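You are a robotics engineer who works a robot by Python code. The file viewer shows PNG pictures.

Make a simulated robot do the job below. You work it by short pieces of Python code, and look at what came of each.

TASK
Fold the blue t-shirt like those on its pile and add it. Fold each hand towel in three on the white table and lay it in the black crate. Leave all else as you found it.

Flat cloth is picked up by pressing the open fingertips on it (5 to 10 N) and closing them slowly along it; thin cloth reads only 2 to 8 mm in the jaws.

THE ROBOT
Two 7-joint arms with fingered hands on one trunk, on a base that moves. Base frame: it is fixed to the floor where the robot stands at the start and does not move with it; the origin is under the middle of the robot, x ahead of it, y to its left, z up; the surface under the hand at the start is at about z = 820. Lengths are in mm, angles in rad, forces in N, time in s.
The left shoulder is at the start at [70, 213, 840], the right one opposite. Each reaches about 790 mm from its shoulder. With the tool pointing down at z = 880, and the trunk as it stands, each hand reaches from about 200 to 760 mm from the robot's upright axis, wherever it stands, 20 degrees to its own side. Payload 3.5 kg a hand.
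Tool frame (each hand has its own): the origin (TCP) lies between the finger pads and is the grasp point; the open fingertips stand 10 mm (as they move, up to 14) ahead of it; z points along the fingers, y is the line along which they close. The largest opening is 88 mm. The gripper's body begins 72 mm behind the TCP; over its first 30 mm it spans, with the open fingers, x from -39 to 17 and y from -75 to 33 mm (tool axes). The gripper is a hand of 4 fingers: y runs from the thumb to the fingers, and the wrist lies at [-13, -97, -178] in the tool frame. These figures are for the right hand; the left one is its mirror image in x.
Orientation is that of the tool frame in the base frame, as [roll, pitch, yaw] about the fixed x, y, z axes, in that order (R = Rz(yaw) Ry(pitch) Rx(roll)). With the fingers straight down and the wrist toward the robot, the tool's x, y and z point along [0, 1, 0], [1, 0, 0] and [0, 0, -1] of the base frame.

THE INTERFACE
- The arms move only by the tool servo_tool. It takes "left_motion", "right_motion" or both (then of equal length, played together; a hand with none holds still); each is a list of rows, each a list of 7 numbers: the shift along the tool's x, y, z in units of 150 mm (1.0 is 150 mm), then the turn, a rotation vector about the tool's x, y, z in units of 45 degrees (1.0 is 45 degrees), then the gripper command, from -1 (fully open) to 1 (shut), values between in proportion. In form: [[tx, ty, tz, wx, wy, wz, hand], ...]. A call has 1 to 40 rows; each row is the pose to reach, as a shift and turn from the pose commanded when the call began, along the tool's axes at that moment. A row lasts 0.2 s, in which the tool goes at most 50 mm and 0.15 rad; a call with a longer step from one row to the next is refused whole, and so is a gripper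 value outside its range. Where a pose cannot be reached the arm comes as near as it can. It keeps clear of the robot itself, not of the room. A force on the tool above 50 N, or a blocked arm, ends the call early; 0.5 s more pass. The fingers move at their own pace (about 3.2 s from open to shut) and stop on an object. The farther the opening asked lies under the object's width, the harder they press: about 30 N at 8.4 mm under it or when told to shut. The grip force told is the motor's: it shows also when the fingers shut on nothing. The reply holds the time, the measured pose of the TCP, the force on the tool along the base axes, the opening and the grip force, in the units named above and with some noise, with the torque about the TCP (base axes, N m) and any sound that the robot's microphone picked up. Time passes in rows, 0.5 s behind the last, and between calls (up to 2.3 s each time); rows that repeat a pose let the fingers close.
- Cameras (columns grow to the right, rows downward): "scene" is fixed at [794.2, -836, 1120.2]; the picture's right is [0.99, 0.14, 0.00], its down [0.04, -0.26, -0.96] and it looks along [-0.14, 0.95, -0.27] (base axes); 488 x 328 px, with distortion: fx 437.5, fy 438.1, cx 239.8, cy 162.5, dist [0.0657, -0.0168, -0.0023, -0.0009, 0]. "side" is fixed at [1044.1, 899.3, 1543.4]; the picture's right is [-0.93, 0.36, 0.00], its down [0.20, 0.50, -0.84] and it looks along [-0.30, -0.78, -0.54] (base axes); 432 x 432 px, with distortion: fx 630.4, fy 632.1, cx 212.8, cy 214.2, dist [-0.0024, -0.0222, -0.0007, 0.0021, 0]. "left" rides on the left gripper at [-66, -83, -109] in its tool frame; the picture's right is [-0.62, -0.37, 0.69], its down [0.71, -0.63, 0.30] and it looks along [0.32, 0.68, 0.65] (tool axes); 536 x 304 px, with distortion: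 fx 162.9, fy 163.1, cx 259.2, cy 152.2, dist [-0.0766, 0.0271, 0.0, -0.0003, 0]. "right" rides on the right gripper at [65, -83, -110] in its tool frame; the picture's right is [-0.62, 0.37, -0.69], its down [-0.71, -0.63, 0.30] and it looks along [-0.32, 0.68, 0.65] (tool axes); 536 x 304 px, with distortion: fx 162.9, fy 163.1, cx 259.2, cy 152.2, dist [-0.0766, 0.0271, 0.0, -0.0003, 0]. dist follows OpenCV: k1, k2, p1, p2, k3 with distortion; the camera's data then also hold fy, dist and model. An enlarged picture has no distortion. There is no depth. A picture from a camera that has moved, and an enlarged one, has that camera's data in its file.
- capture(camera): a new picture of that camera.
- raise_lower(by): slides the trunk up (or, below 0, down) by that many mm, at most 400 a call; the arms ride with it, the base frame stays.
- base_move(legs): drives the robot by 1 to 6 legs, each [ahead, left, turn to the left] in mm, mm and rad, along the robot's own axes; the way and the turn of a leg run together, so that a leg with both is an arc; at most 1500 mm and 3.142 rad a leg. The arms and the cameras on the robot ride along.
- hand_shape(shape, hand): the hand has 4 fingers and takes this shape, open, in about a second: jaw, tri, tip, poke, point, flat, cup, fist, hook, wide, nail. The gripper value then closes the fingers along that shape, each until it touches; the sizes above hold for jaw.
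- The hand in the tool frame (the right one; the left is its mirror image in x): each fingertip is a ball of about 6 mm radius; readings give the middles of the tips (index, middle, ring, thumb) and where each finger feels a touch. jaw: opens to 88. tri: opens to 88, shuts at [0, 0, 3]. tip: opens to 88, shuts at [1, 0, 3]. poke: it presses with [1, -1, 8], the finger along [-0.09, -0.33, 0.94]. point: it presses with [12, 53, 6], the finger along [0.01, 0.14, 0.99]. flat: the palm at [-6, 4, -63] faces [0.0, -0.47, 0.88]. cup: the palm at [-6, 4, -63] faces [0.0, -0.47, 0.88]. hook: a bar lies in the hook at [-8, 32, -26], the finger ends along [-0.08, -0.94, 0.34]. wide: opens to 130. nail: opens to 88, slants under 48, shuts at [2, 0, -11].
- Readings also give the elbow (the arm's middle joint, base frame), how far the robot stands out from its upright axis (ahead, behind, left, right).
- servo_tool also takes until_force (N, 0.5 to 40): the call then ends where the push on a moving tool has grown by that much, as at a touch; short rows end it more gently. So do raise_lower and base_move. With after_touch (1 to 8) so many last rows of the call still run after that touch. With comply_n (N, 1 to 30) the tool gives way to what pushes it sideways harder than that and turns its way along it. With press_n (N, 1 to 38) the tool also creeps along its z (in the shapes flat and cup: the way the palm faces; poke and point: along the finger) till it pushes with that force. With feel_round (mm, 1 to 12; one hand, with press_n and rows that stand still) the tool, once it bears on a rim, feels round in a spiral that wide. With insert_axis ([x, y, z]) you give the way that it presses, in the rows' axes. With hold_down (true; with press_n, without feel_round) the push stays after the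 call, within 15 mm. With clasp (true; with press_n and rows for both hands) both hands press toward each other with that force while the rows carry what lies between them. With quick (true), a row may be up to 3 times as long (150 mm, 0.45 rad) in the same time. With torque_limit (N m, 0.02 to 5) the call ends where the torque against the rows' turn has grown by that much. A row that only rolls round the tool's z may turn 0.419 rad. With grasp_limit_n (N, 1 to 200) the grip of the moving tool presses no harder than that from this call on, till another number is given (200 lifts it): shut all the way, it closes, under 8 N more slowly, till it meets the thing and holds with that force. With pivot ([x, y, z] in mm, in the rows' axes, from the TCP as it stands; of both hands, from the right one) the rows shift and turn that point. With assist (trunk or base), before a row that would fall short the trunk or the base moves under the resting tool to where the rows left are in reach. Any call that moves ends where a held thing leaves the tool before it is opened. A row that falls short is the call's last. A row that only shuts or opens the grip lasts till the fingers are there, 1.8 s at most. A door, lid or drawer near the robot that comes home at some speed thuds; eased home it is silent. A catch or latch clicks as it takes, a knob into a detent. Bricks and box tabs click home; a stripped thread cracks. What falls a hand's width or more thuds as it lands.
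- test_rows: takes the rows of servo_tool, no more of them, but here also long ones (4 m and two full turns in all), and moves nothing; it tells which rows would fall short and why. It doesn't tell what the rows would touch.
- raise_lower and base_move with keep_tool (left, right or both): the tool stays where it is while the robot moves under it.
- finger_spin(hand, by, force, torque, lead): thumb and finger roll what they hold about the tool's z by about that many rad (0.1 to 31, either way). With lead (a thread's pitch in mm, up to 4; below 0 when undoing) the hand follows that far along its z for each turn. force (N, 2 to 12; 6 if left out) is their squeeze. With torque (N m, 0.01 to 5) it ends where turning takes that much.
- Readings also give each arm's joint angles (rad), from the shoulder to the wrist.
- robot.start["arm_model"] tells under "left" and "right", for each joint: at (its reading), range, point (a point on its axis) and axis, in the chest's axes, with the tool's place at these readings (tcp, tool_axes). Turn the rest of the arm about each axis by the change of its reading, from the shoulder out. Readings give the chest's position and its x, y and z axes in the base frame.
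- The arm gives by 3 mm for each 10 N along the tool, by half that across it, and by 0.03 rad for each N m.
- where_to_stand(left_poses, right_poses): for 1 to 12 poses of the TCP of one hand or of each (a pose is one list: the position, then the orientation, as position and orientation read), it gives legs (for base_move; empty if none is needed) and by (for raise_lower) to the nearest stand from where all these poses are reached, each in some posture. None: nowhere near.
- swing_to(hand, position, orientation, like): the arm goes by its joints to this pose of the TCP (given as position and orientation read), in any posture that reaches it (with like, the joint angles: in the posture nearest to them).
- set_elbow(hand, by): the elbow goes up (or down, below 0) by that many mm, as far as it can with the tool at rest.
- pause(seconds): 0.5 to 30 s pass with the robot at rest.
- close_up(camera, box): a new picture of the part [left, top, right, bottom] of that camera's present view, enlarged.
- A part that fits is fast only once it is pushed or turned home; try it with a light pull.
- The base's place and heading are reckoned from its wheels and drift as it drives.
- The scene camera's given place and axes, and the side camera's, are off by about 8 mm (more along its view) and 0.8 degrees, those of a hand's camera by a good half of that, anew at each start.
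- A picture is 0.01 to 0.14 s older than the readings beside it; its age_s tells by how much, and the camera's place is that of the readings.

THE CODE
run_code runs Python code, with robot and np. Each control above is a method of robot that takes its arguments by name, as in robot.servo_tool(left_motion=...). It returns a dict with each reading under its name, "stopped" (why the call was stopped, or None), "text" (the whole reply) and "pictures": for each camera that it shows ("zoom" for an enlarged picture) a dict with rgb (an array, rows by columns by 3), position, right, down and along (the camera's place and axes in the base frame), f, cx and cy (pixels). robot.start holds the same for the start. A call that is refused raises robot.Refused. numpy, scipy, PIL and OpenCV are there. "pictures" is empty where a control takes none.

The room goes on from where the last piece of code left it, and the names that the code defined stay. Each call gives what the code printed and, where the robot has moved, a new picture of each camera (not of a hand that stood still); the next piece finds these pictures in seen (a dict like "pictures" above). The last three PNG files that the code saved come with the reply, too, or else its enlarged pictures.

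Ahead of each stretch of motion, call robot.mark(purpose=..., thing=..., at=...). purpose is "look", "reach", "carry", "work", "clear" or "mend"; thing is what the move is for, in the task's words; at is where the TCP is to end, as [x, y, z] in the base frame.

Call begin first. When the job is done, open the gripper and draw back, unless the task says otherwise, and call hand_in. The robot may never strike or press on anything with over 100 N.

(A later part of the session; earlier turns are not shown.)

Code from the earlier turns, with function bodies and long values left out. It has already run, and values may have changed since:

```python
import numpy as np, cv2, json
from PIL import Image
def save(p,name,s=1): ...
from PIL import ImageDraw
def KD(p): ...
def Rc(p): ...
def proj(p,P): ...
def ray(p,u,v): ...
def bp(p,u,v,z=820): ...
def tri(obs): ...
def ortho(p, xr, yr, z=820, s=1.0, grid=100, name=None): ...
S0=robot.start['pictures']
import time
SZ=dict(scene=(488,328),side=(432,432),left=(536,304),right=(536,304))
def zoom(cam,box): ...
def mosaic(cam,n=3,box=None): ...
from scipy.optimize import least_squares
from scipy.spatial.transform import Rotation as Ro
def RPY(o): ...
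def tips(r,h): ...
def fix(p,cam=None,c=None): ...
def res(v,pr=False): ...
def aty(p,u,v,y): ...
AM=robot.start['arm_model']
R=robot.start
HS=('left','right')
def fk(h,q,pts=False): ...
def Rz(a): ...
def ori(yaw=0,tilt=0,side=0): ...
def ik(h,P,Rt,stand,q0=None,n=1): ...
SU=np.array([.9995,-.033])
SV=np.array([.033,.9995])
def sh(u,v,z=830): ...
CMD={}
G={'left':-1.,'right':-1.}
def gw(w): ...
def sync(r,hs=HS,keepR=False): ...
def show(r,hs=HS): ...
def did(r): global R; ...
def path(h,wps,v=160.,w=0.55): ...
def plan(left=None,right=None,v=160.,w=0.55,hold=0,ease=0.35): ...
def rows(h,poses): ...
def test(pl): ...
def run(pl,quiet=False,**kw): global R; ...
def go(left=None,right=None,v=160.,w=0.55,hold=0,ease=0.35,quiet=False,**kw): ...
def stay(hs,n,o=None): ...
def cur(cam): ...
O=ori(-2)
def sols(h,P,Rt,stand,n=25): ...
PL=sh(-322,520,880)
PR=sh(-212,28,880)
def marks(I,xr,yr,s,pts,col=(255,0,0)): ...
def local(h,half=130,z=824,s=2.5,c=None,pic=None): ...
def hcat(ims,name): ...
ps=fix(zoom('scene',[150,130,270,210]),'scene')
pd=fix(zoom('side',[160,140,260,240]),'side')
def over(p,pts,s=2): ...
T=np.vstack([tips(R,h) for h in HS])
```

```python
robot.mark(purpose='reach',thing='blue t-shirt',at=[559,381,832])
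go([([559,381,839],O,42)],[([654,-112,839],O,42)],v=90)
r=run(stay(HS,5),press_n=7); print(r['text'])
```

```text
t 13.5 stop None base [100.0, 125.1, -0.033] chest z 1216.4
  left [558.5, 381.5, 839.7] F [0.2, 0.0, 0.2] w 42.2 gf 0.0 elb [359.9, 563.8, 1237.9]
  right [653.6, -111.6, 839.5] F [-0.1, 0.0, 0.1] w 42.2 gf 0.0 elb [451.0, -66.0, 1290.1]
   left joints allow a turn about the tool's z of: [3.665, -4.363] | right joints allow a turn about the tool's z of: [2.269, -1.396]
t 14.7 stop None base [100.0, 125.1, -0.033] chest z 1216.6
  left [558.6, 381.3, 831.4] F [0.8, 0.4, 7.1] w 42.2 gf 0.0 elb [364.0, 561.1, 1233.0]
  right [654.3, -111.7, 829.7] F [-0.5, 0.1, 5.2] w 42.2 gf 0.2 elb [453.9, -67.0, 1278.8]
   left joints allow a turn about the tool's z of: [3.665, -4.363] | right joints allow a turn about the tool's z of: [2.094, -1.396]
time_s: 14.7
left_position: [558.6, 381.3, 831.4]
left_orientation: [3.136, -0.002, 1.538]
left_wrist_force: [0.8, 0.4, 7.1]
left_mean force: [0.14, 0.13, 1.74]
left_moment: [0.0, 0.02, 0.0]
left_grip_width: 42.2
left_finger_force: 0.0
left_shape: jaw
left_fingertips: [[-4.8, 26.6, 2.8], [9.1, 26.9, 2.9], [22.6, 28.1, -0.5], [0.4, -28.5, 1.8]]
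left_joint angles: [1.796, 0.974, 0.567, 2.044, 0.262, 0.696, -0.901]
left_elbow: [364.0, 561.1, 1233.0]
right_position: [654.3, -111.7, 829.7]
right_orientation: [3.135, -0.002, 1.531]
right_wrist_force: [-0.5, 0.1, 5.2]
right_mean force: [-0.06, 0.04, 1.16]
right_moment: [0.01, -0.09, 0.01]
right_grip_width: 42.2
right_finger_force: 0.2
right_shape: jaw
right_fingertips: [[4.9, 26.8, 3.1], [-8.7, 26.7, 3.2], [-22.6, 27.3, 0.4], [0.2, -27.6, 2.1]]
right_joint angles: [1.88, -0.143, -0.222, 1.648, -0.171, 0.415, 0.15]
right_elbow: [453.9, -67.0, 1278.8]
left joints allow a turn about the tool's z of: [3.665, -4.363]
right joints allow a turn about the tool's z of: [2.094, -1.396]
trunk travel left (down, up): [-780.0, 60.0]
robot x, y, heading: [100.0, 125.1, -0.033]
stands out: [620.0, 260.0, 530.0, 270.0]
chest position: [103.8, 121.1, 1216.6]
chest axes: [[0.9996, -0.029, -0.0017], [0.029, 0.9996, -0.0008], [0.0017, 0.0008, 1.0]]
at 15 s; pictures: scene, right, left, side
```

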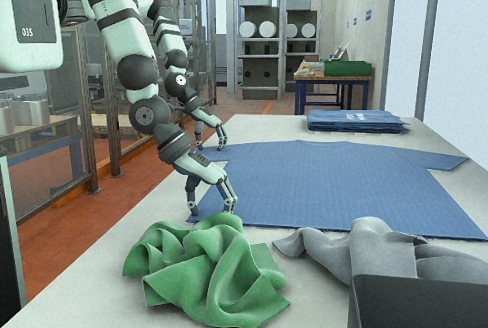

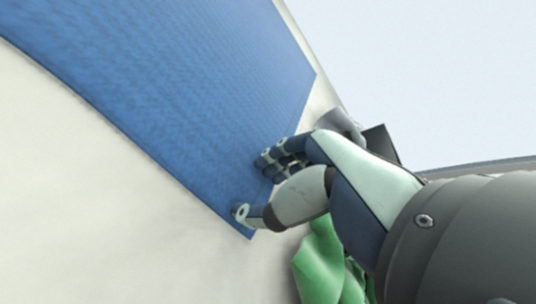

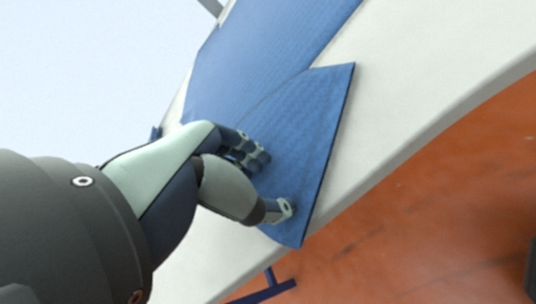

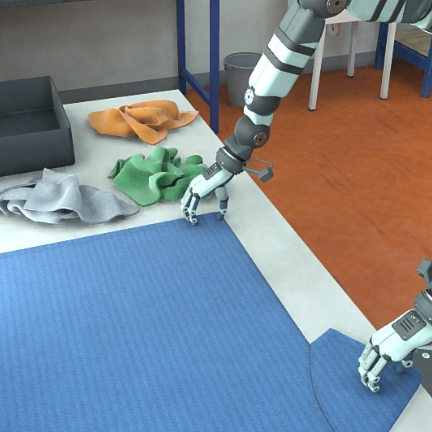

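```python
def closing(hs,n=10,pre=1):
    out={}
    for h in hs:
        gs=[G[h]]*pre+list(np.linspace(G[h],1,n+1)[1:])+[1.]*2
        out[h]=[(CMD[h][0],CMD[h][1],float(g)) for g in gs]
    return out
t=time.time()
r=run(closing(HS),press_n=7); print(time.time()-t)
print({k:v for k,v in r.items() if 'touch' in k or 'tips' in k})
def hz(name='h.png',hs=HS):
    ims=[]
    for h in hs:
        z=zoom(h,[190,110,350,240]); ims.append(over(z,[],1.3))
    hcat(ims,name)
def at(cam,P,half=60,s=1.5,pts=[]):
    """enlarged picture of a fixed camera round a point"""
    p0=fix(S0[cam],cam); u,v=proj(p0,P)[0]; d=np.linalg.norm(np.array(P)-p0['position']); k=half*p0['f']/d; W,H=SZ[cam]
    k=max(k,W/12); kv=k*H/W
    u=np.clip(u,k,W-k); v=np.clip(v,kv,H-kv)
    return fix(zoom(cam,[max(0,u-k),max(0,v-kv),min(W,u+k),min(H,v+kv)]),cam)
hz(); hcat([over(at(c,R[h+'_position']),[],1.1) for c,h in (('side','left'),('side','right'),('scene','right'))],'h2.png')
```

```text
t 19.5 stop None base [100.0, 125.1, -0.033] chest z 1216.4
  left [558.8, 380.9, 830.5] F [-1.0, -0.3, 8.5] w 4.2 gf 30.1 elb [364.0, 561.0, 1232.1]
  right [655.0, -111.7, 829.3] F [0.1, 0.0, 7.5] w 4.7 gf 30.1 elb [454.0, -68.1, 1279.1]
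   left joints allow a turn about the tool's z of: [3.665, -4.363] | right joints allow a turn about the tool's z of: [2.094, -1.396]
122.71709966659546
{'left_fingertips': [[-6.0, 8.9, 2.9], [9.9, 4.3, 1.5], [23.3, 3.8, 0.0], [-2.1, -0.5, 0.1]], 'right_fingertips': [[5.5, 9.9, 3.1], [-9.3, 8.2, 2.3], [-23.2, 4.4, 0.5], [1.2, -2.1, 0.6]]}
at 20 s; pictures: scene, right, left, side, h.png, h2.png
```

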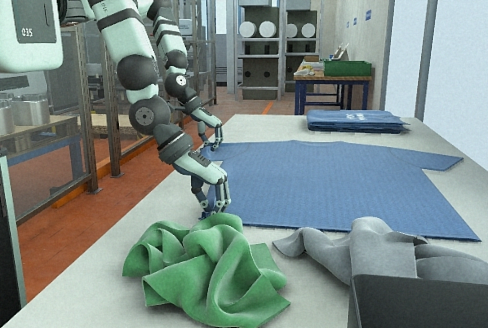

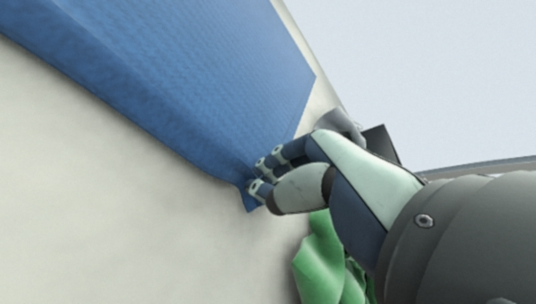

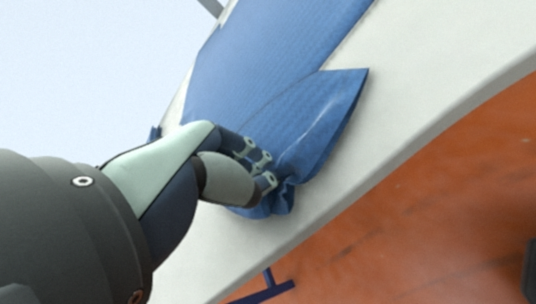

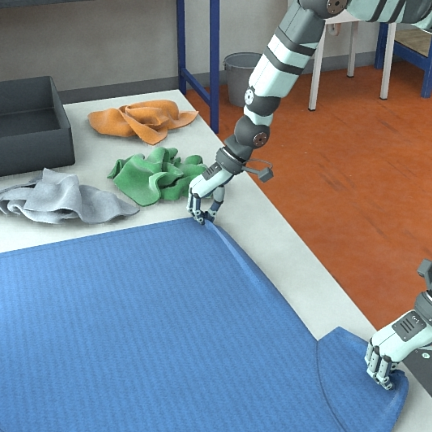

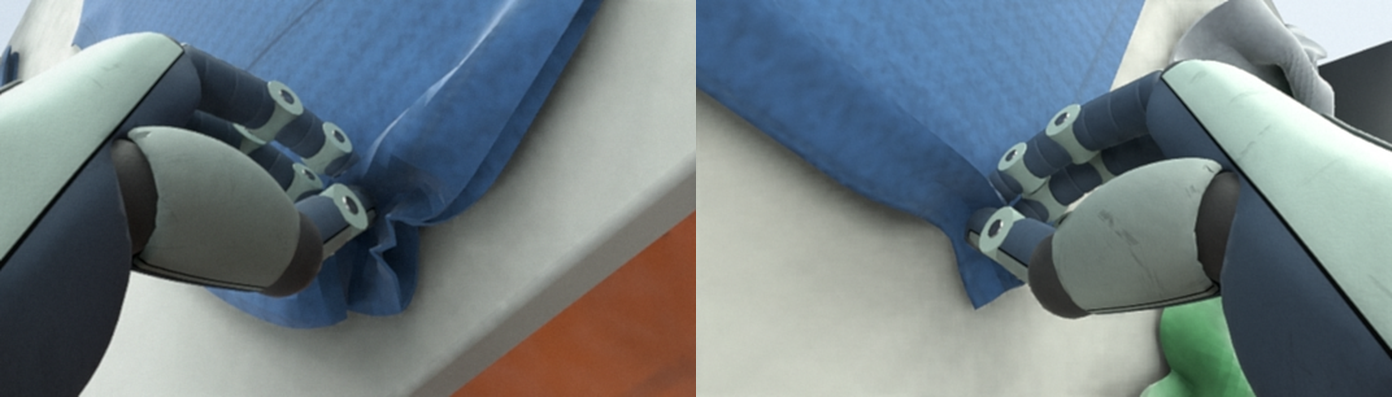

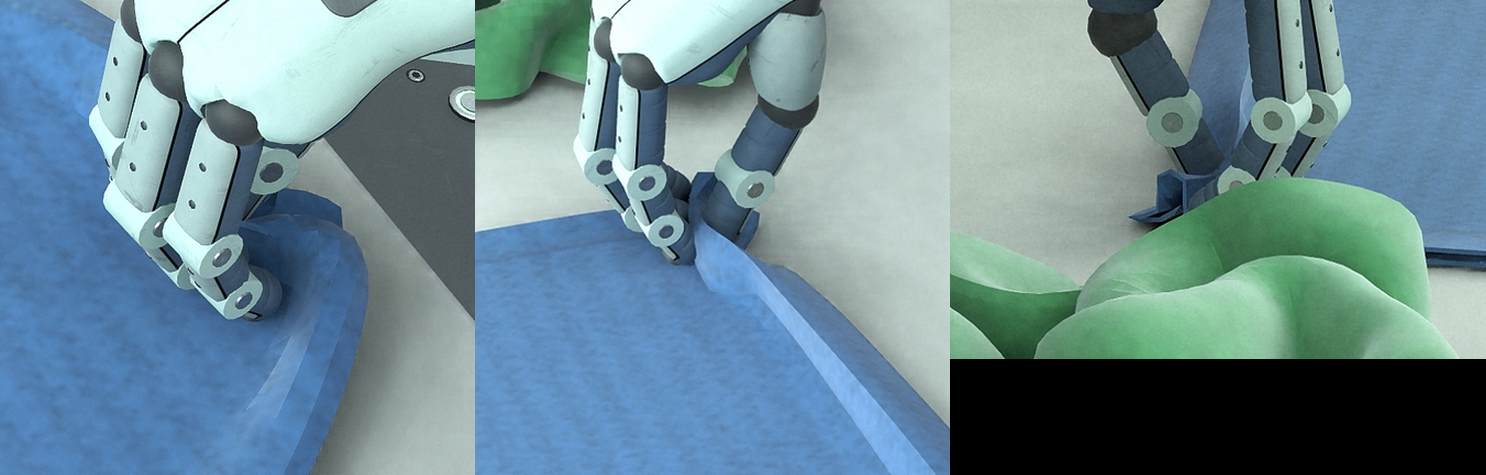

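```python
U3=np.r_[SU,0]; V3=np.r_[SV,0]; ZZ=np.array([0,0,1.])
pL=CMD['left'][0].copy(); pR=CMD['right'][0].copy(); pL[2]=pR[2]=830
Lw=[(pL-20*U3+18*ZZ,O,0),(pL-112*U3+35*ZZ,O,0)]; Rw=[(pR-20*U3+15*ZZ,O,0),(pR-112*U3+25*ZZ,O,0)]
pl=plan(Lw,Rw,v=90); test(pl)
robot.mark(purpose='work',thing='blue t-shirt',at=Lw[-1][0].round().tolist())
t=time.time(); run(pl); print(time.time()-t)
def tops(xr=(450,1300),yr=(-300,750),z=824,s=1.0,n=2,name='o.png',cams=('scene','side')):
    global MS
    MS={c:fix(mosaic(c,n)) for c in cams}
    ims=[ortho(MS[c],xr,yr,z=z,s=s) for c in cams]
    for i,c in zip(ims,cams): i.save(f'o_{c}.png')
tops()
```

```text
7 rows: every row is in reach
left fingertips at the last pose, as now bent (base frame): [[455.0, 379.0, 860.0], [450.0, 395.0, 862.0], [451.0, 408.0, 863.0], [445.0, 383.0, 863.0]]
right fingertips at the last pose, as now bent (base frame): [[552.0, -103.0, 850.0], [549.0, -117.0, 851.0], [545.0, -131.0, 852.0], [539.0, -107.0, 853.0]]
t 22.1 stop None base [100.0, 125.1, -0.033] chest z 1216.4
  left [445.7, 385.5, 863.0] F [0.3, -0.3, 0.0] w 2.3 gf 29.5 elb [248.9, 619.0, 1214.1]
  right [541.9, -107.7, 853.6] F [0.1, 0.3, 0.0] w 3.1 gf 29.5 elb [441.0, -58.0, 1320.0]
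   left joints allow a turn about the tool's z of: [3.142, 0.0] | right joints allow a turn about the tool's z of: [4.014, -3.491]
56.048011302948
at 22 s; pictures: scene, right, left, side, o_scene.png, o_side.png
```

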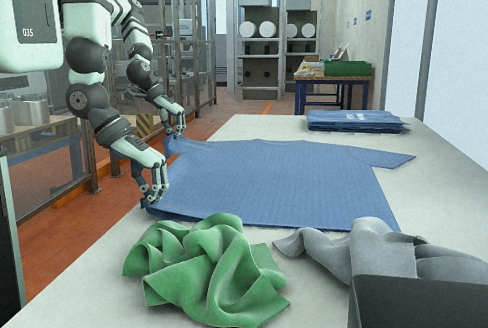

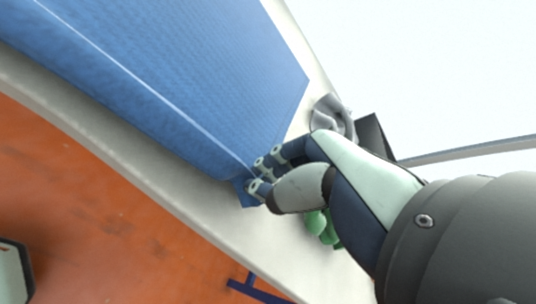

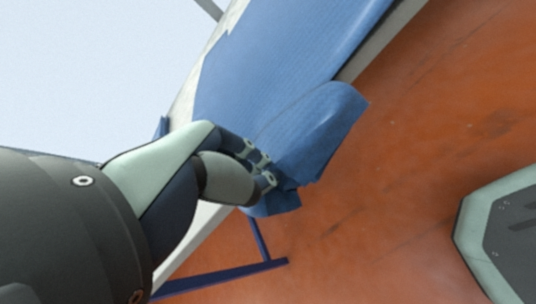

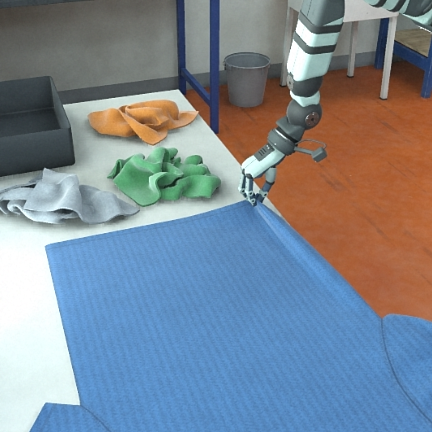

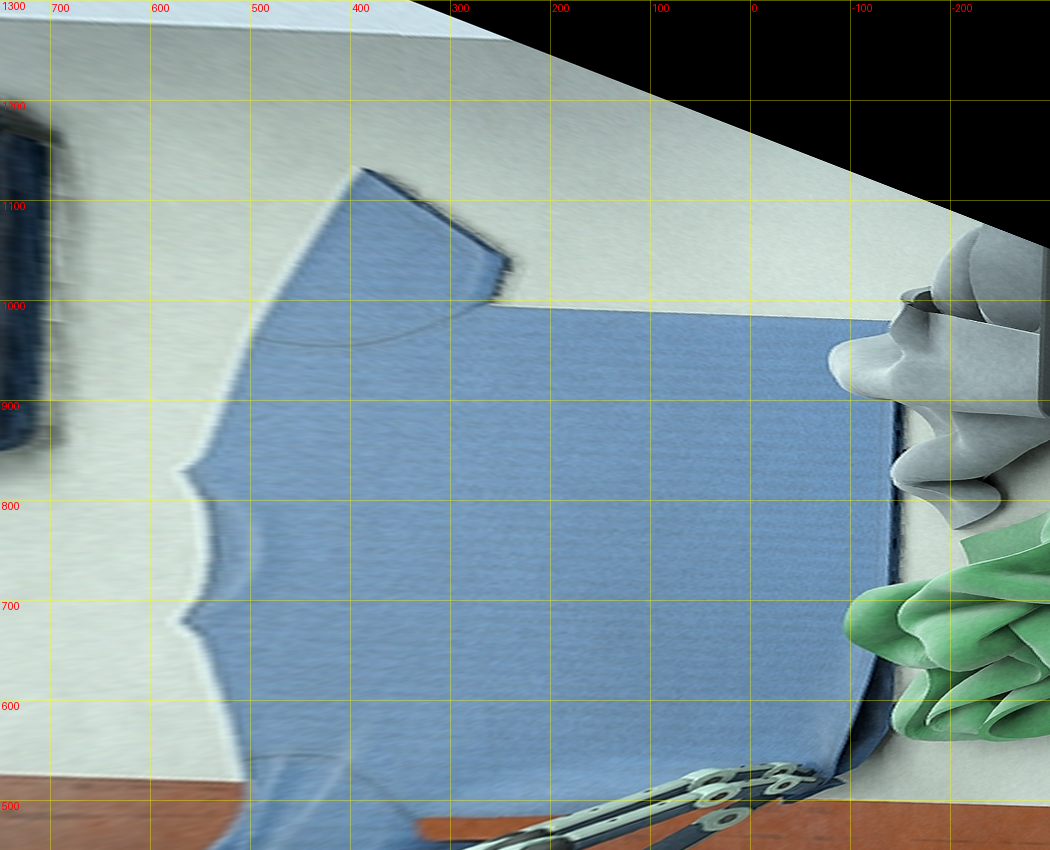

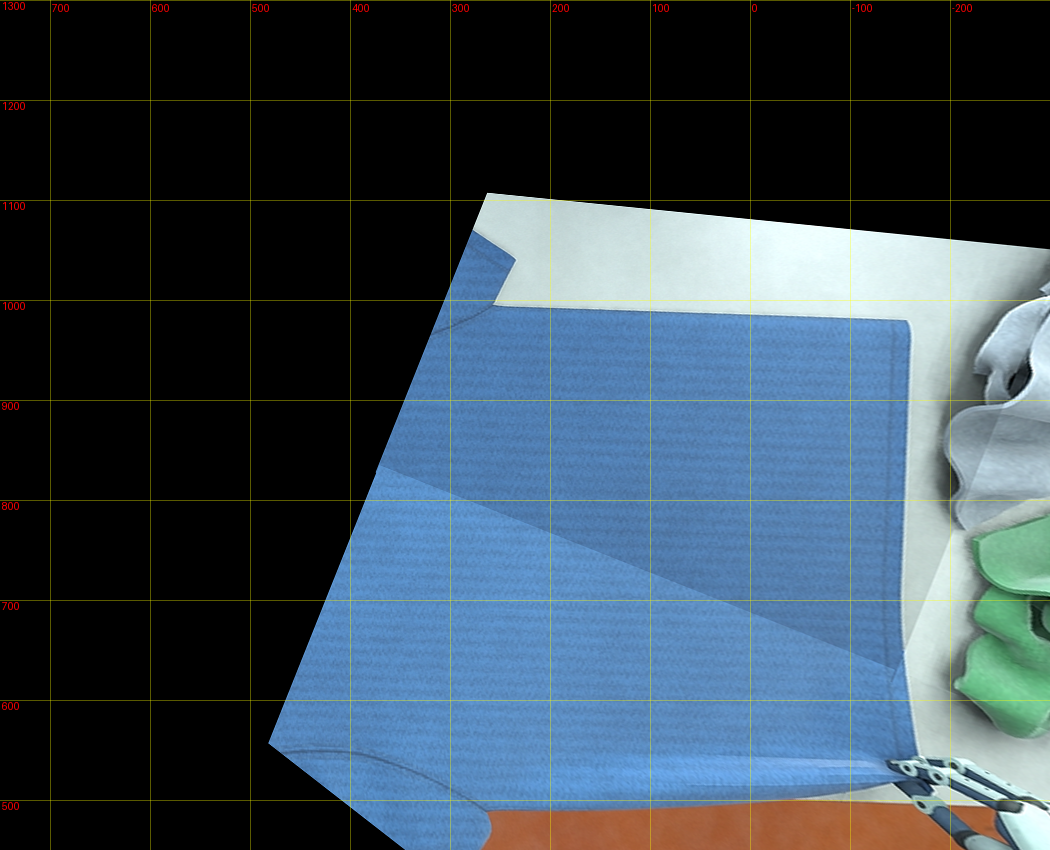

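```python
SO=np.array([731.,-149.])
def uv(P): d=np.array(P[:2])-SO; return np.array([d@SU,d@SV])
print(uv(CMD['left'][0]),uv(CMD['right'][0]),uv([979,-160]),uv([995,256]))
th=np.linspace(0,np.pi,9)[1:]
def arc(h,u1,z1,H,t0,t1,yaw=-2,v1=None):
    u0,v0=uv(CMD[h][0]); z0=CMD[h][0][2]; v1=v0 if v1 is None else v1; out=[]
    for a in th:
        s=(1-np.cos(a))/2
        out.append((sh(u0+(u1-u0)*s,v0+(v1-v0)*s,z0+(z1-z0)*s+H*np.sin(a)),ori(yaw,t0+(t1-t0)*a/np.pi),0))
    return out
Lw=arc('left',45,856,120,0,-45); Rw=arc('right',-74,854,26,0,-45)
pl=plan(Lw,Rw,v=130); test(pl)
```

```text
[-301.611  523.952] [-189.203   34.773] [248.239  -2.81 ] [250.503 413.51 ]
18 rows: left hand would fall short: row 14, 15, 16, 17, 18 (row 14: the arm is stretched; short by 23.0 mm and 0.035 rad; no clear posture reaches the last pose from here; it does with the base 200.0 mm ahead and 0.0 to the left; with assist the robot looks for a place from which the rows are in reach)
left fingertips at the last pose, as now bent (base frame): [[796.0, 368.0, 846.0], [795.0, 382.0, 851.0], [795.0, 396.0, 853.0], [792.0, 373.0, 855.0]]
right fingertips at the last pose, as now bent (base frame): [[662.0, -106.0, 843.0], [659.0, -121.0, 845.0], [657.0, -135.0, 849.0], [654.0, -110.0, 854.0]]
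at 22 s; pictures: scene, side
```

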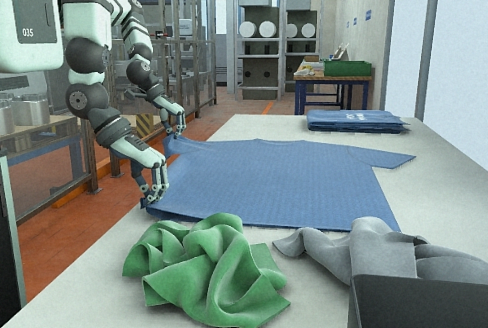

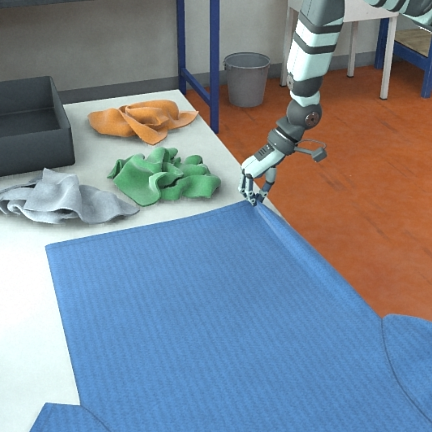

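```python
for t1 in (-25,-18,-10):
    Lw=arc('left',45,852,122,0,t1); Rw=arc('right',-74,854,26,0,-45)
    test(plan(Lw+[(sh(70,524,890),ori(-2,t1/2),30)],Rw+[(sh(-35,35,890),ori(-2,-35),30)],v=130))
```

```text
20 rows: left hand would fall short: row 16, 17, 18, 19, 20 (row 16: the arm is stretched; short by 29.0 mm and 0.035 rad; the last pose is in reach with the trunk moved by -50.0 mm; with assist the robot looks for a place from which the rows are in reach)
left fingertips at the last pose, as now bent (base frame): [[825.0, 368.0, 884.0], [821.0, 382.0, 887.0], [820.0, 396.0, 888.0], [817.0, 372.0, 889.0]]
right fingertips at the last pose, as now bent (base frame): [[702.0, -108.0, 880.0], [699.0, -122.0, 882.0], [697.0, -136.0, 886.0], [693.0, -111.0, 889.0]]
20 rows: left hand would fall short: row 17, 18, 19 (row 17: the arm is stretched; short by 13.0 mm and 0.017 rad; another posture of the arm reaches the last pose; with assist the robot looks for a place from which the rows are in reach)
left fingertips at the last pose, as now bent (base frame): [[826.0, 368.0, 885.0], [821.0, 382.0, 887.0], [820.0, 396.0, 889.0], [817.0, 372.0, 889.0]]
right fingertips at the last pose, as now bent (base frame): [[702.0, -108.0, 880.0], [699.0, -122.0, 882.0], [697.0, -136.0, 886.0], [693.0, -111.0, 889.0]]
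20 rows: every row is in reach
left fingertips at the last pose, as now bent (base frame): [[826.0, 368.0, 885.0], [822.0, 382.0, 888.0], [820.0, 396.0, 889.0], [817.0, 372.0, 889.0]]
right fingertips at the last pose, as now bent (base frame): [[702.0, -108.0, 880.0], [699.0, -122.0, 882.0], [697.0, -136.0, 886.0], [693.0, -111.0, 889.0]]
at 22 s; pictures: scene, side
```

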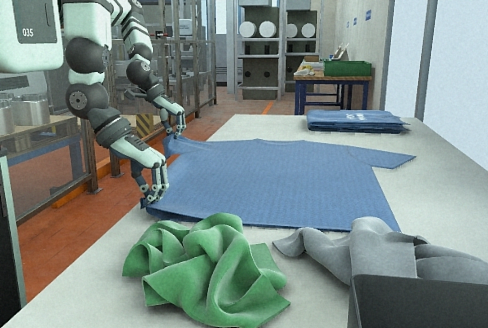

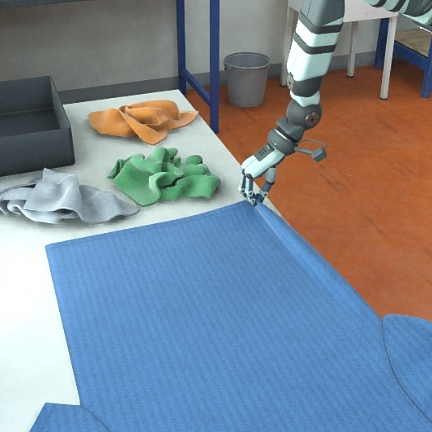

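```python
Lw=arc('left',45,850,122,0,-10); Rw=arc('right',-74,854,26,0,-45)
robot.mark(purpose='work',thing='blue t-shirt',at=Lw[-1][0].round().tolist())
t=time.time(); go(Lw,Rw,v=130); print(time.time()-t)
tops(z=828); save(MS['side'],'m.png')
```

```text
t 27.2 stop None base [100.0, 125.1, -0.033] chest z 1216.9
  left [792.2, 373.6, 849.5] F [0.0, -0.1, 0.2] w 2.2 gf 30.2 elb [467.0, 381.0, 1178.0]
  right [656.7, -112.5, 852.5] F [0.4, -0.4, 1.2] w 1.9 gf 29.7 elb [460.9, -111.9, 1207.0]
   left joints allow a turn about the tool's z of: [0.349, -0.349] | right joints allow a turn about the tool's z of: [0.698, -0.349]
93.5091643333435
at 27 s; pictures: scene, right, left, side, o_scene.png, o_side.png, m.png
```

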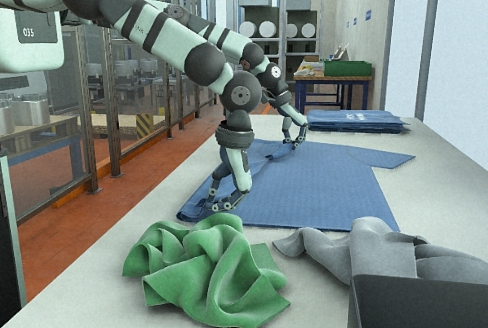

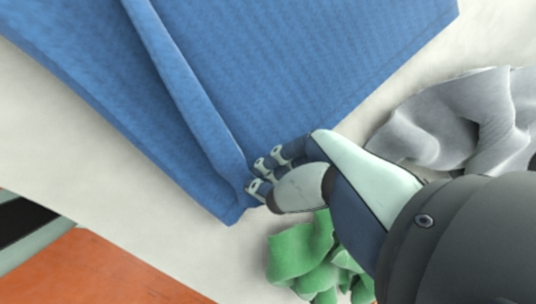

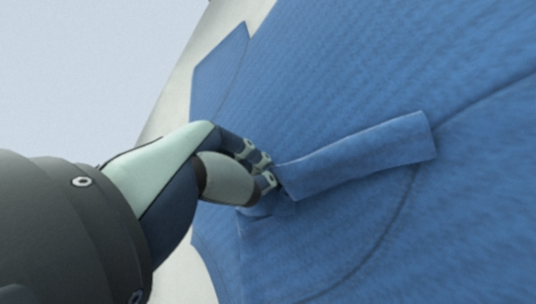

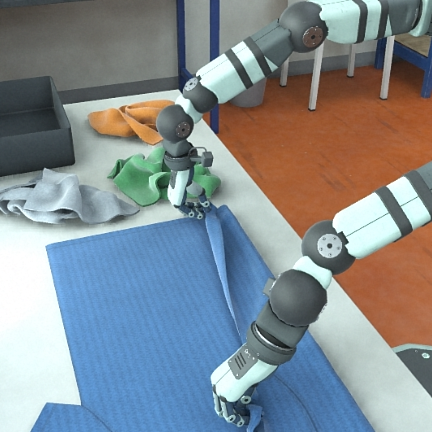

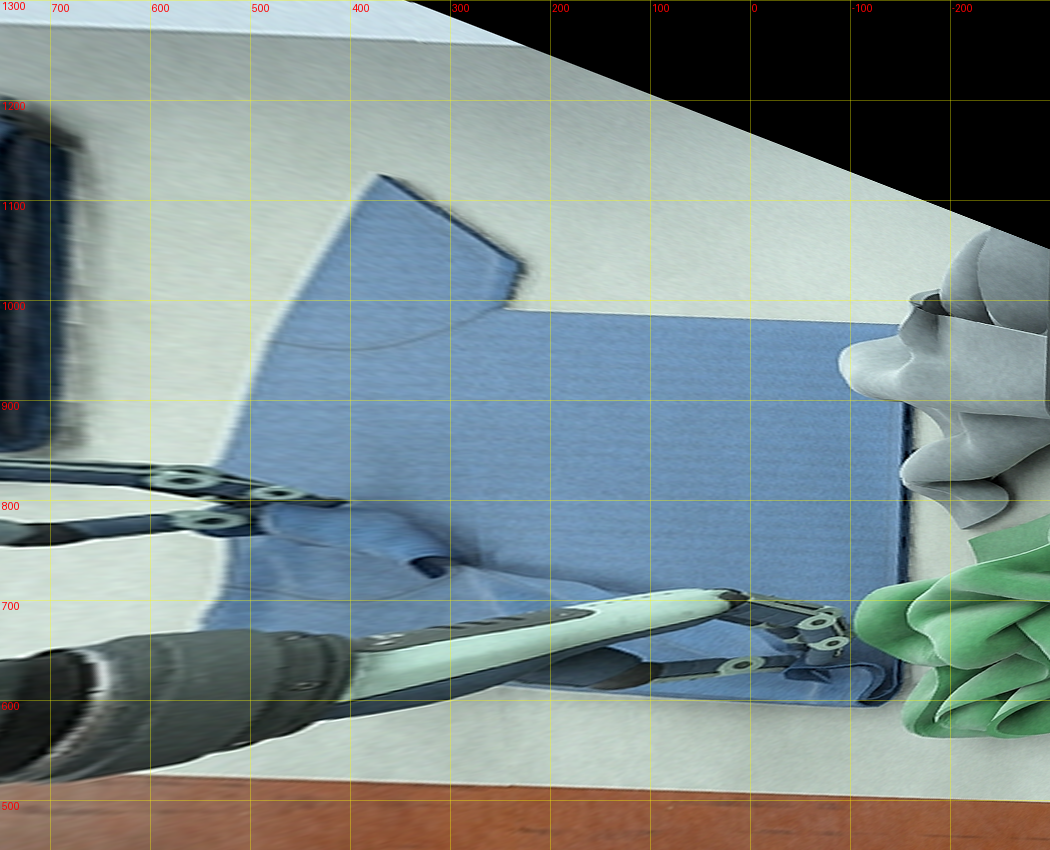

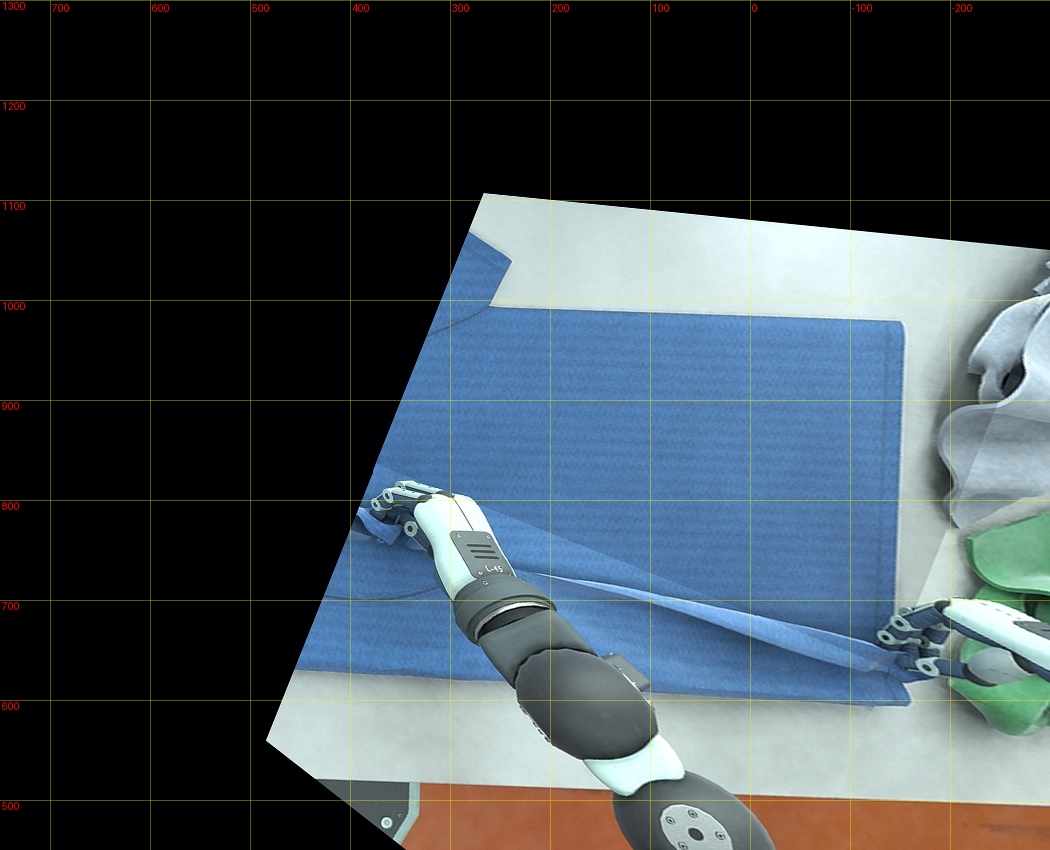

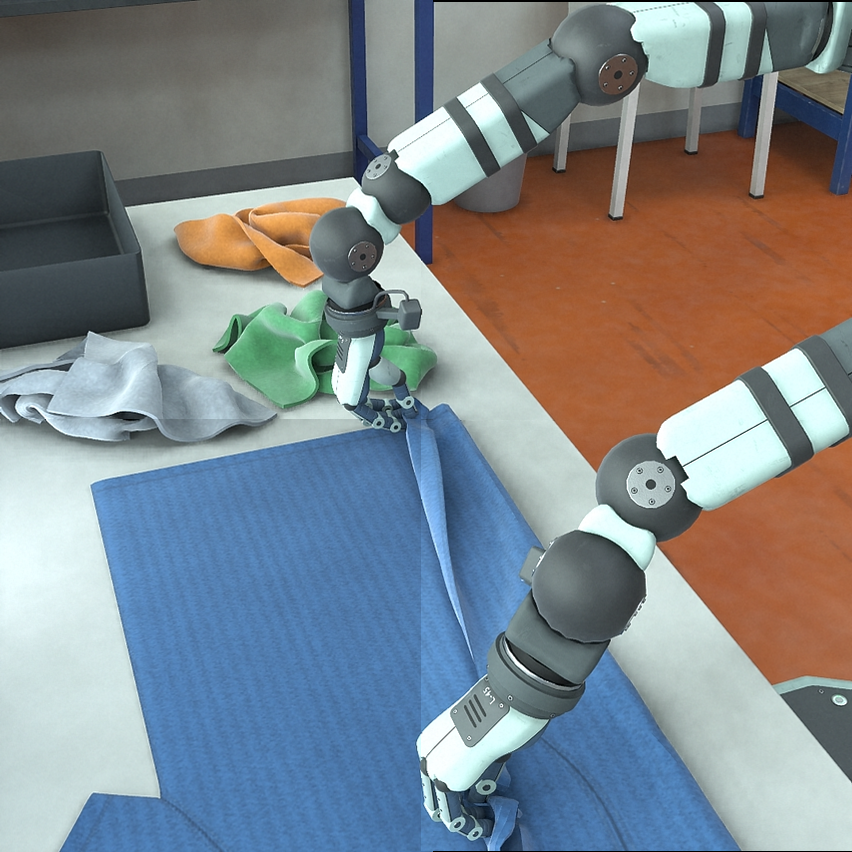

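```python
robot.mark(purpose='clear',thing='blue t-shirt',at=sh(70,524,930).round().tolist())
go([(sh(46,524,850),None,0)],[(sh(-66,35,855),None,0)],v=40,quiet=True)
run(stay(HS,4,34),quiet=True)
t=time.time()
go([(sh(68,524,865),ori(-2,-5),34),(sh(70,524,930),O,34)],[(sh(-35,35,870),ori(-2,-38),34),(sh(-10,35,930),ori(-2,-10),34)],v=110); print(time.time()-t)
tops(z=828); save(MS['side'],'m.png')
```

```text
t 33.0 stop None base [100.0, 125.1, -0.033] chest z 1216.5
  left [817.3, 372.8, 929.8] F [0.1, 0.3, 0.0] w 35.0 gf 0.0 elb [458.8, 421.0, 1237.7]
  right [719.6, -113.4, 928.6] F [0.1, -0.1, 0.5] w 34.6 gf 0.1 elb [440.9, -73.0, 1323.0]
   left joints allow a turn about the tool's z of: [0.524, -0.698] | right joints allow a turn about the tool's z of: [1.571, -1.047]
19.42783284187317
at 33 s; pictures: scene, right, left, side, o_scene.png, o_side.png, m.png
```

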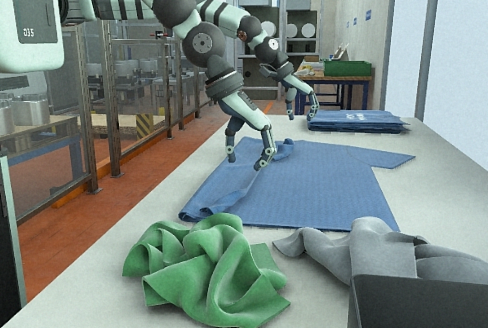

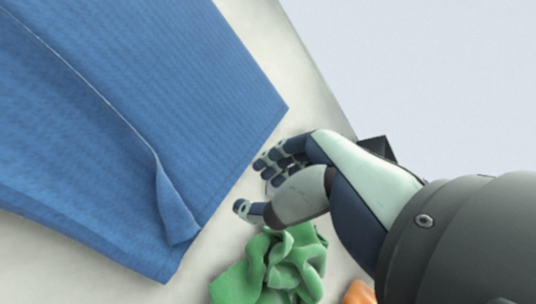

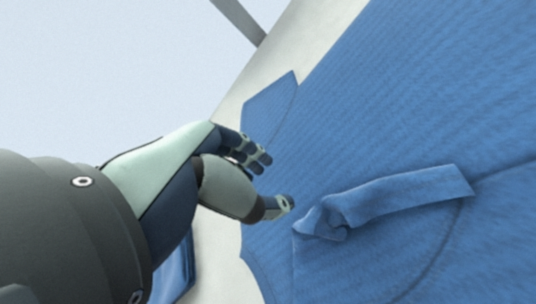

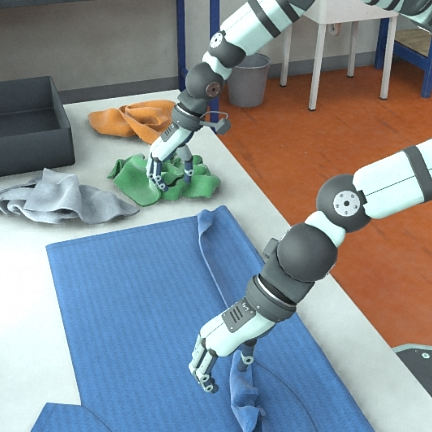

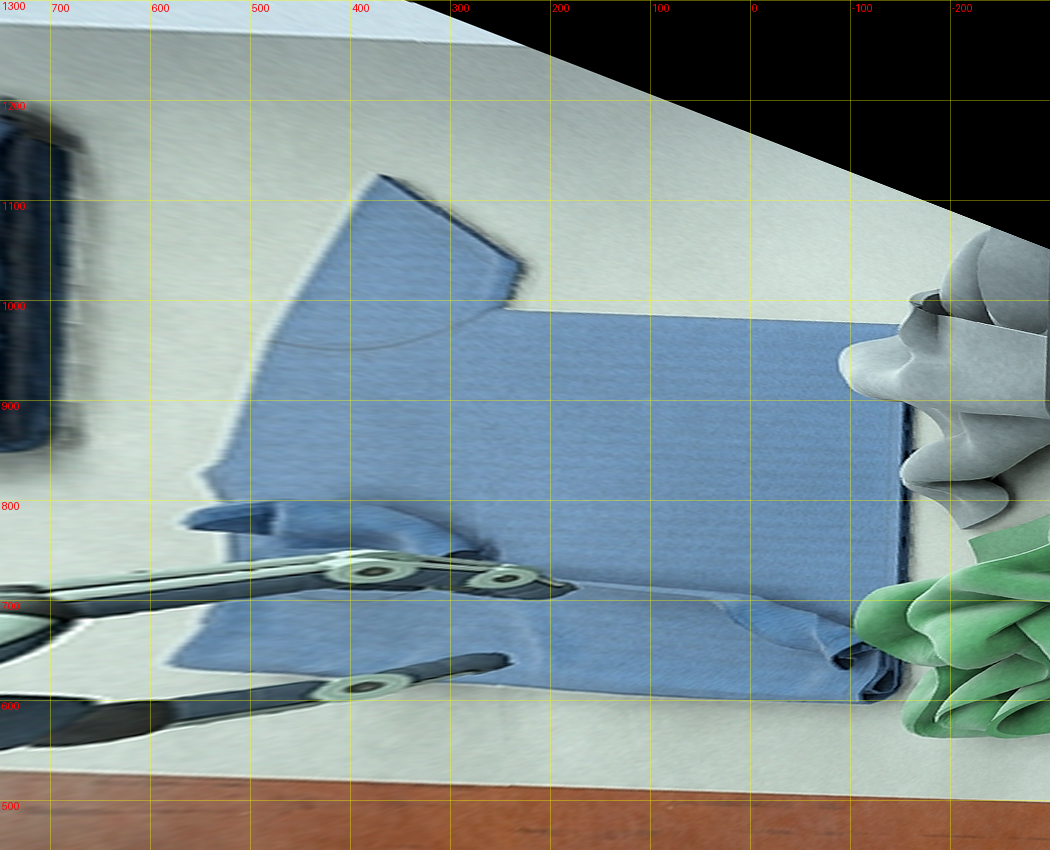

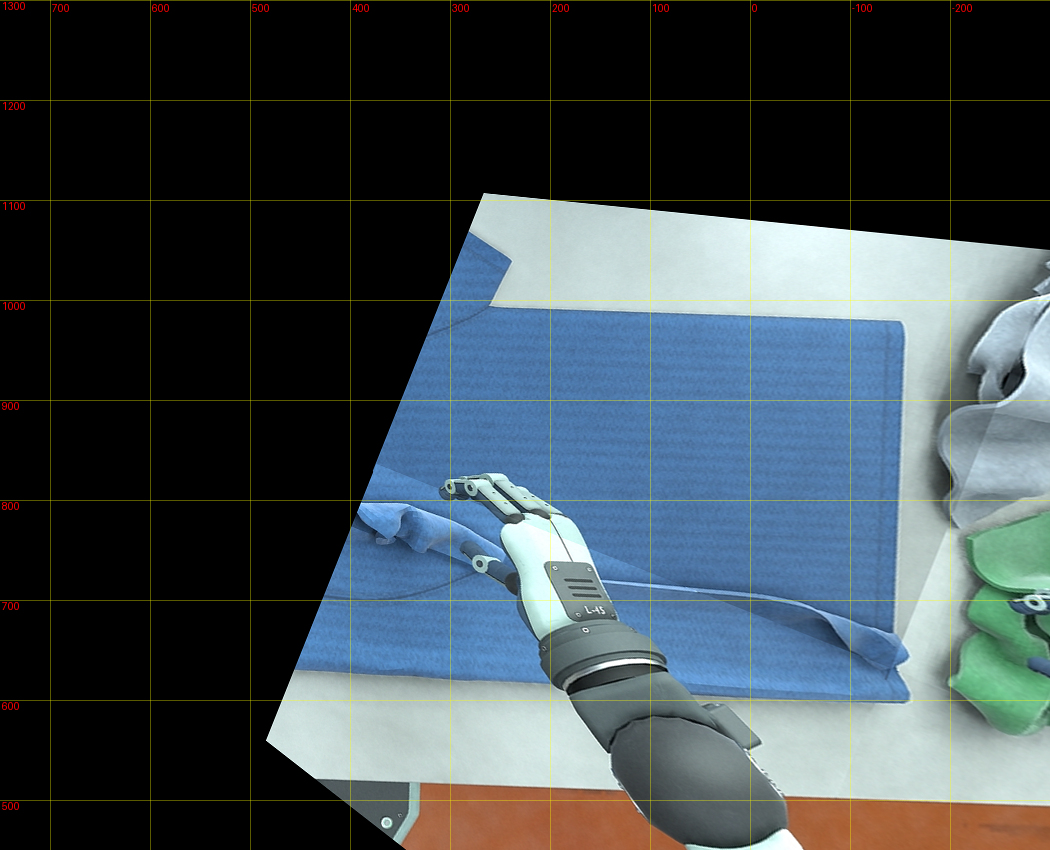

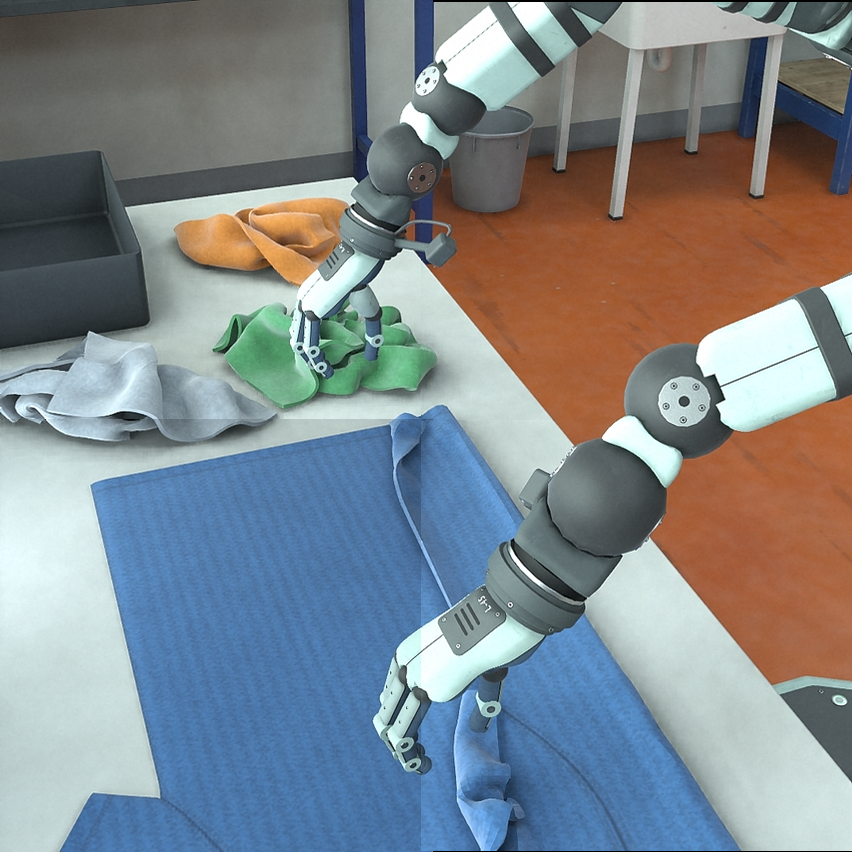

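```python
a=at('side',[660,-110,835],70); b=at('side',[780,340,835],100); c=at('scene',[660,-100,835],80); d=at('scene',[770,350,835],120)
hcat([over(a,[],1.6),over(b,[],1.6)],'h.png'); hcat([over(c,[],1.5),over(d,[],1.5)],'h2.png')
zl=fix(zoom('left',[270,130,490,290]),'left'); zr=fix(zoom('right',[110,130,260,300]),'right')
hcat([over(zl,[],1.6),over(zr,[],1.3)],'h3.png')
```

```text
at 33 s; pictures: h.png, h2.png, h3.png
```

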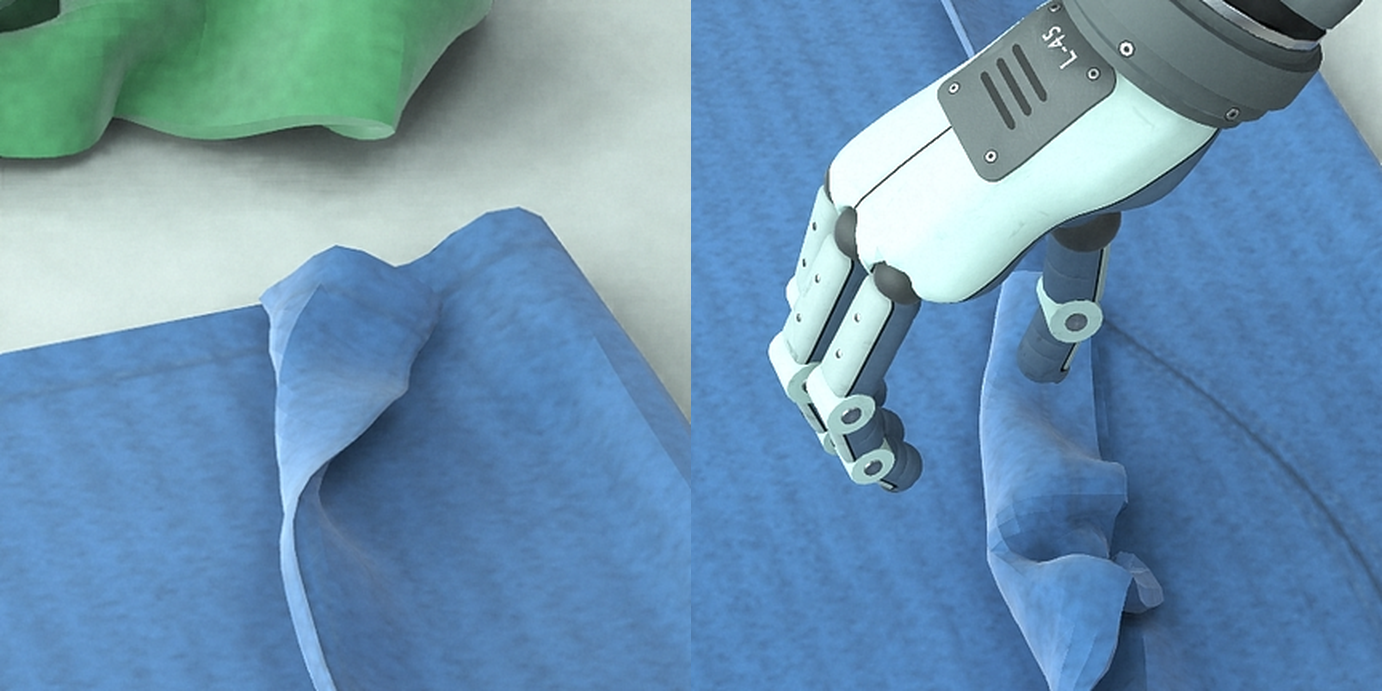

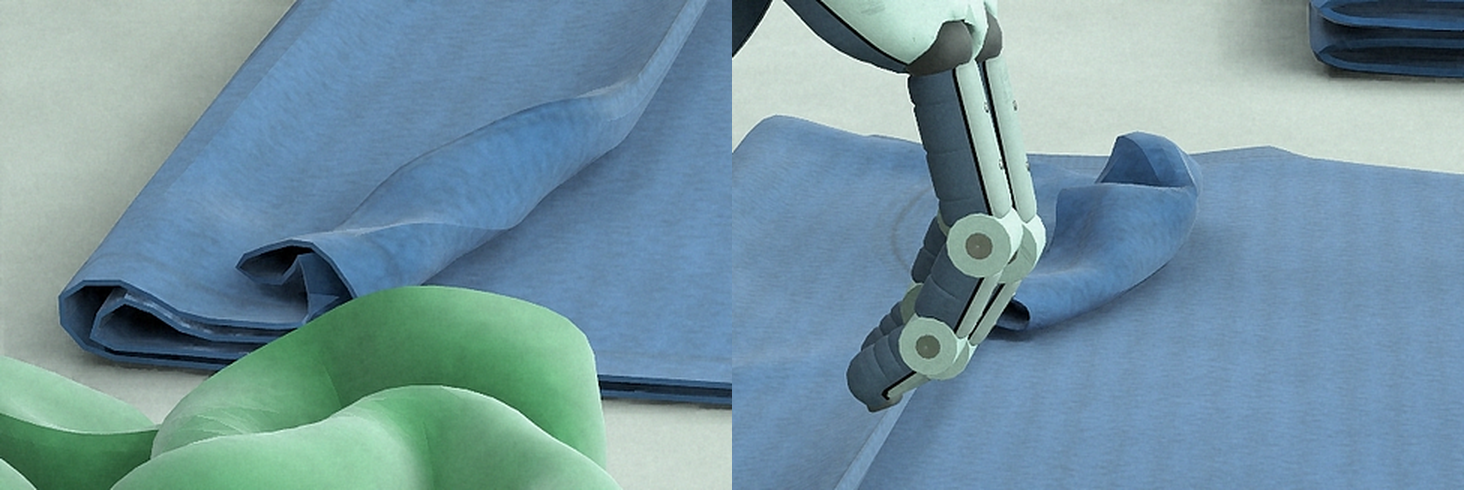

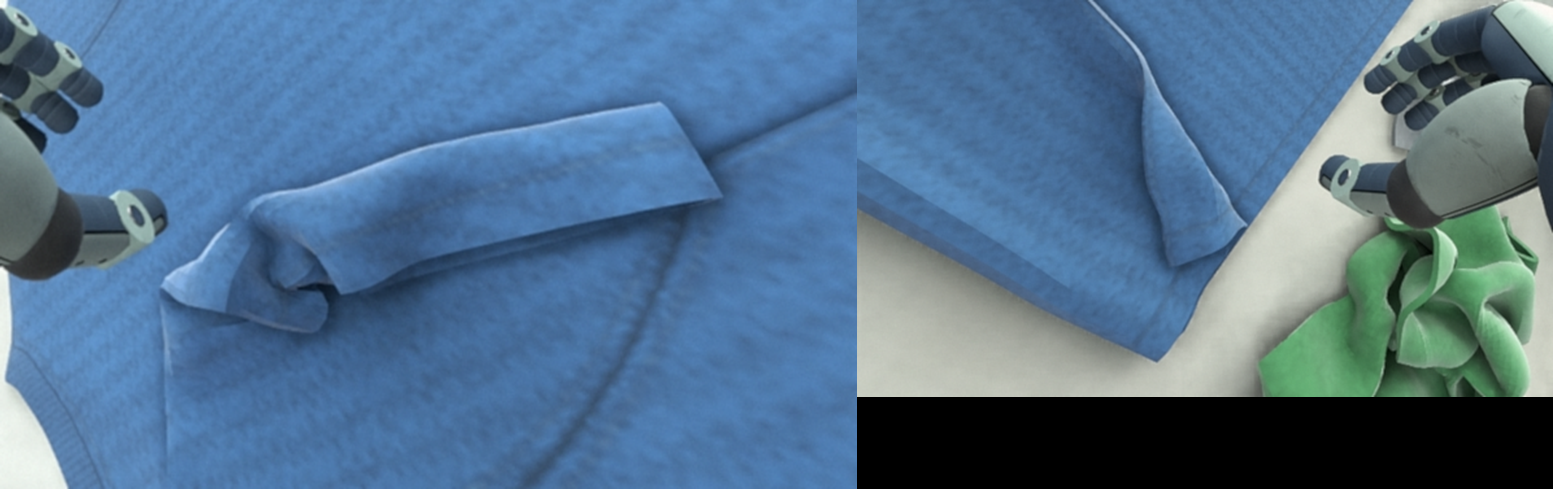

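```python
print('hem tip',tri([(a,408/1.6,390/1.6),(c,238/1.5,266/1.5),(zr,(1170-857)/1.3,266/1.3)]))
print('sleeve',tri([(b,(1160-691)/1.6,605/1.6),(zl,322/1.6,330/1.6)]),tri([(b,(1125-691)/1.6,500/1.6),(zl,340/1.6,292/1.6)]),bp(zl,722/1.6,197/1.6,836),bp(zl,660/1.6,102/1.6,836),bp(zl,163/1.6,287/1.6,840))
for zc in (1100,1160,1217):
  for x,y in ((350,125),(385,125),(420,125)):
    st=(x,y,-.033,zc)
    print(zc,x,y,[round(ik('left',P,ori(-2,t),st,n=3)[0]) for P,t in (([1098,382,830],0),([870,380,1020],22),([660,385,850],45),([660,385,850],25),([630,385,900],15))],[round(ik('right',P,ori(-2,t),st,n=3)[0]) for P,t in (([957,-135,830],0),([765,-130,850],45),([720,-130,890],35))])
```

```text
hem tip (array([ 639.015, -111.44 ,  827.425]), [9.947504385540164, 7.570187252184947, 4.013141800247278])
sleeve (array([760.239, 378.851, 832.808]), [0.2742456228419884, 0.2742456228421256]) (array([762.629, 359.207, 854.473]), [0.01713607087827753, 0.017136070878296467]) [732.996 272.292 836.   ] [755.603 259.264 836.   ] [805.655 423.454 840.   ]
1100 350 125 [0, 0, 25, 64, 102] [0, 0, 55]
1100 385 125 [0, 0, 28, 70, 110] [0, 8, 70]
1100 420 125 [0, 8, 26, 70, 112] [0, 20, 78]
1160 350 125 [6, 0, 0, 24, 77] [0, 0, 16]
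1160 385 125 [0, 0, 0, 30, 82] [0, 0, 29]
1160 420 125 [0, 13, 0, 31, 82] [0, 0, 38]
1217 350 125 [21, 0, 0, 0, 41] [0, 0, 0]
1217 385 125 [0, 0, 0, 0, 46] [0, 0, 0]
1217 420 125 [0, 6, 0, 0, 46] [0, 0, 0]
at 33 s; pictures: none, as the robot has not moved
```

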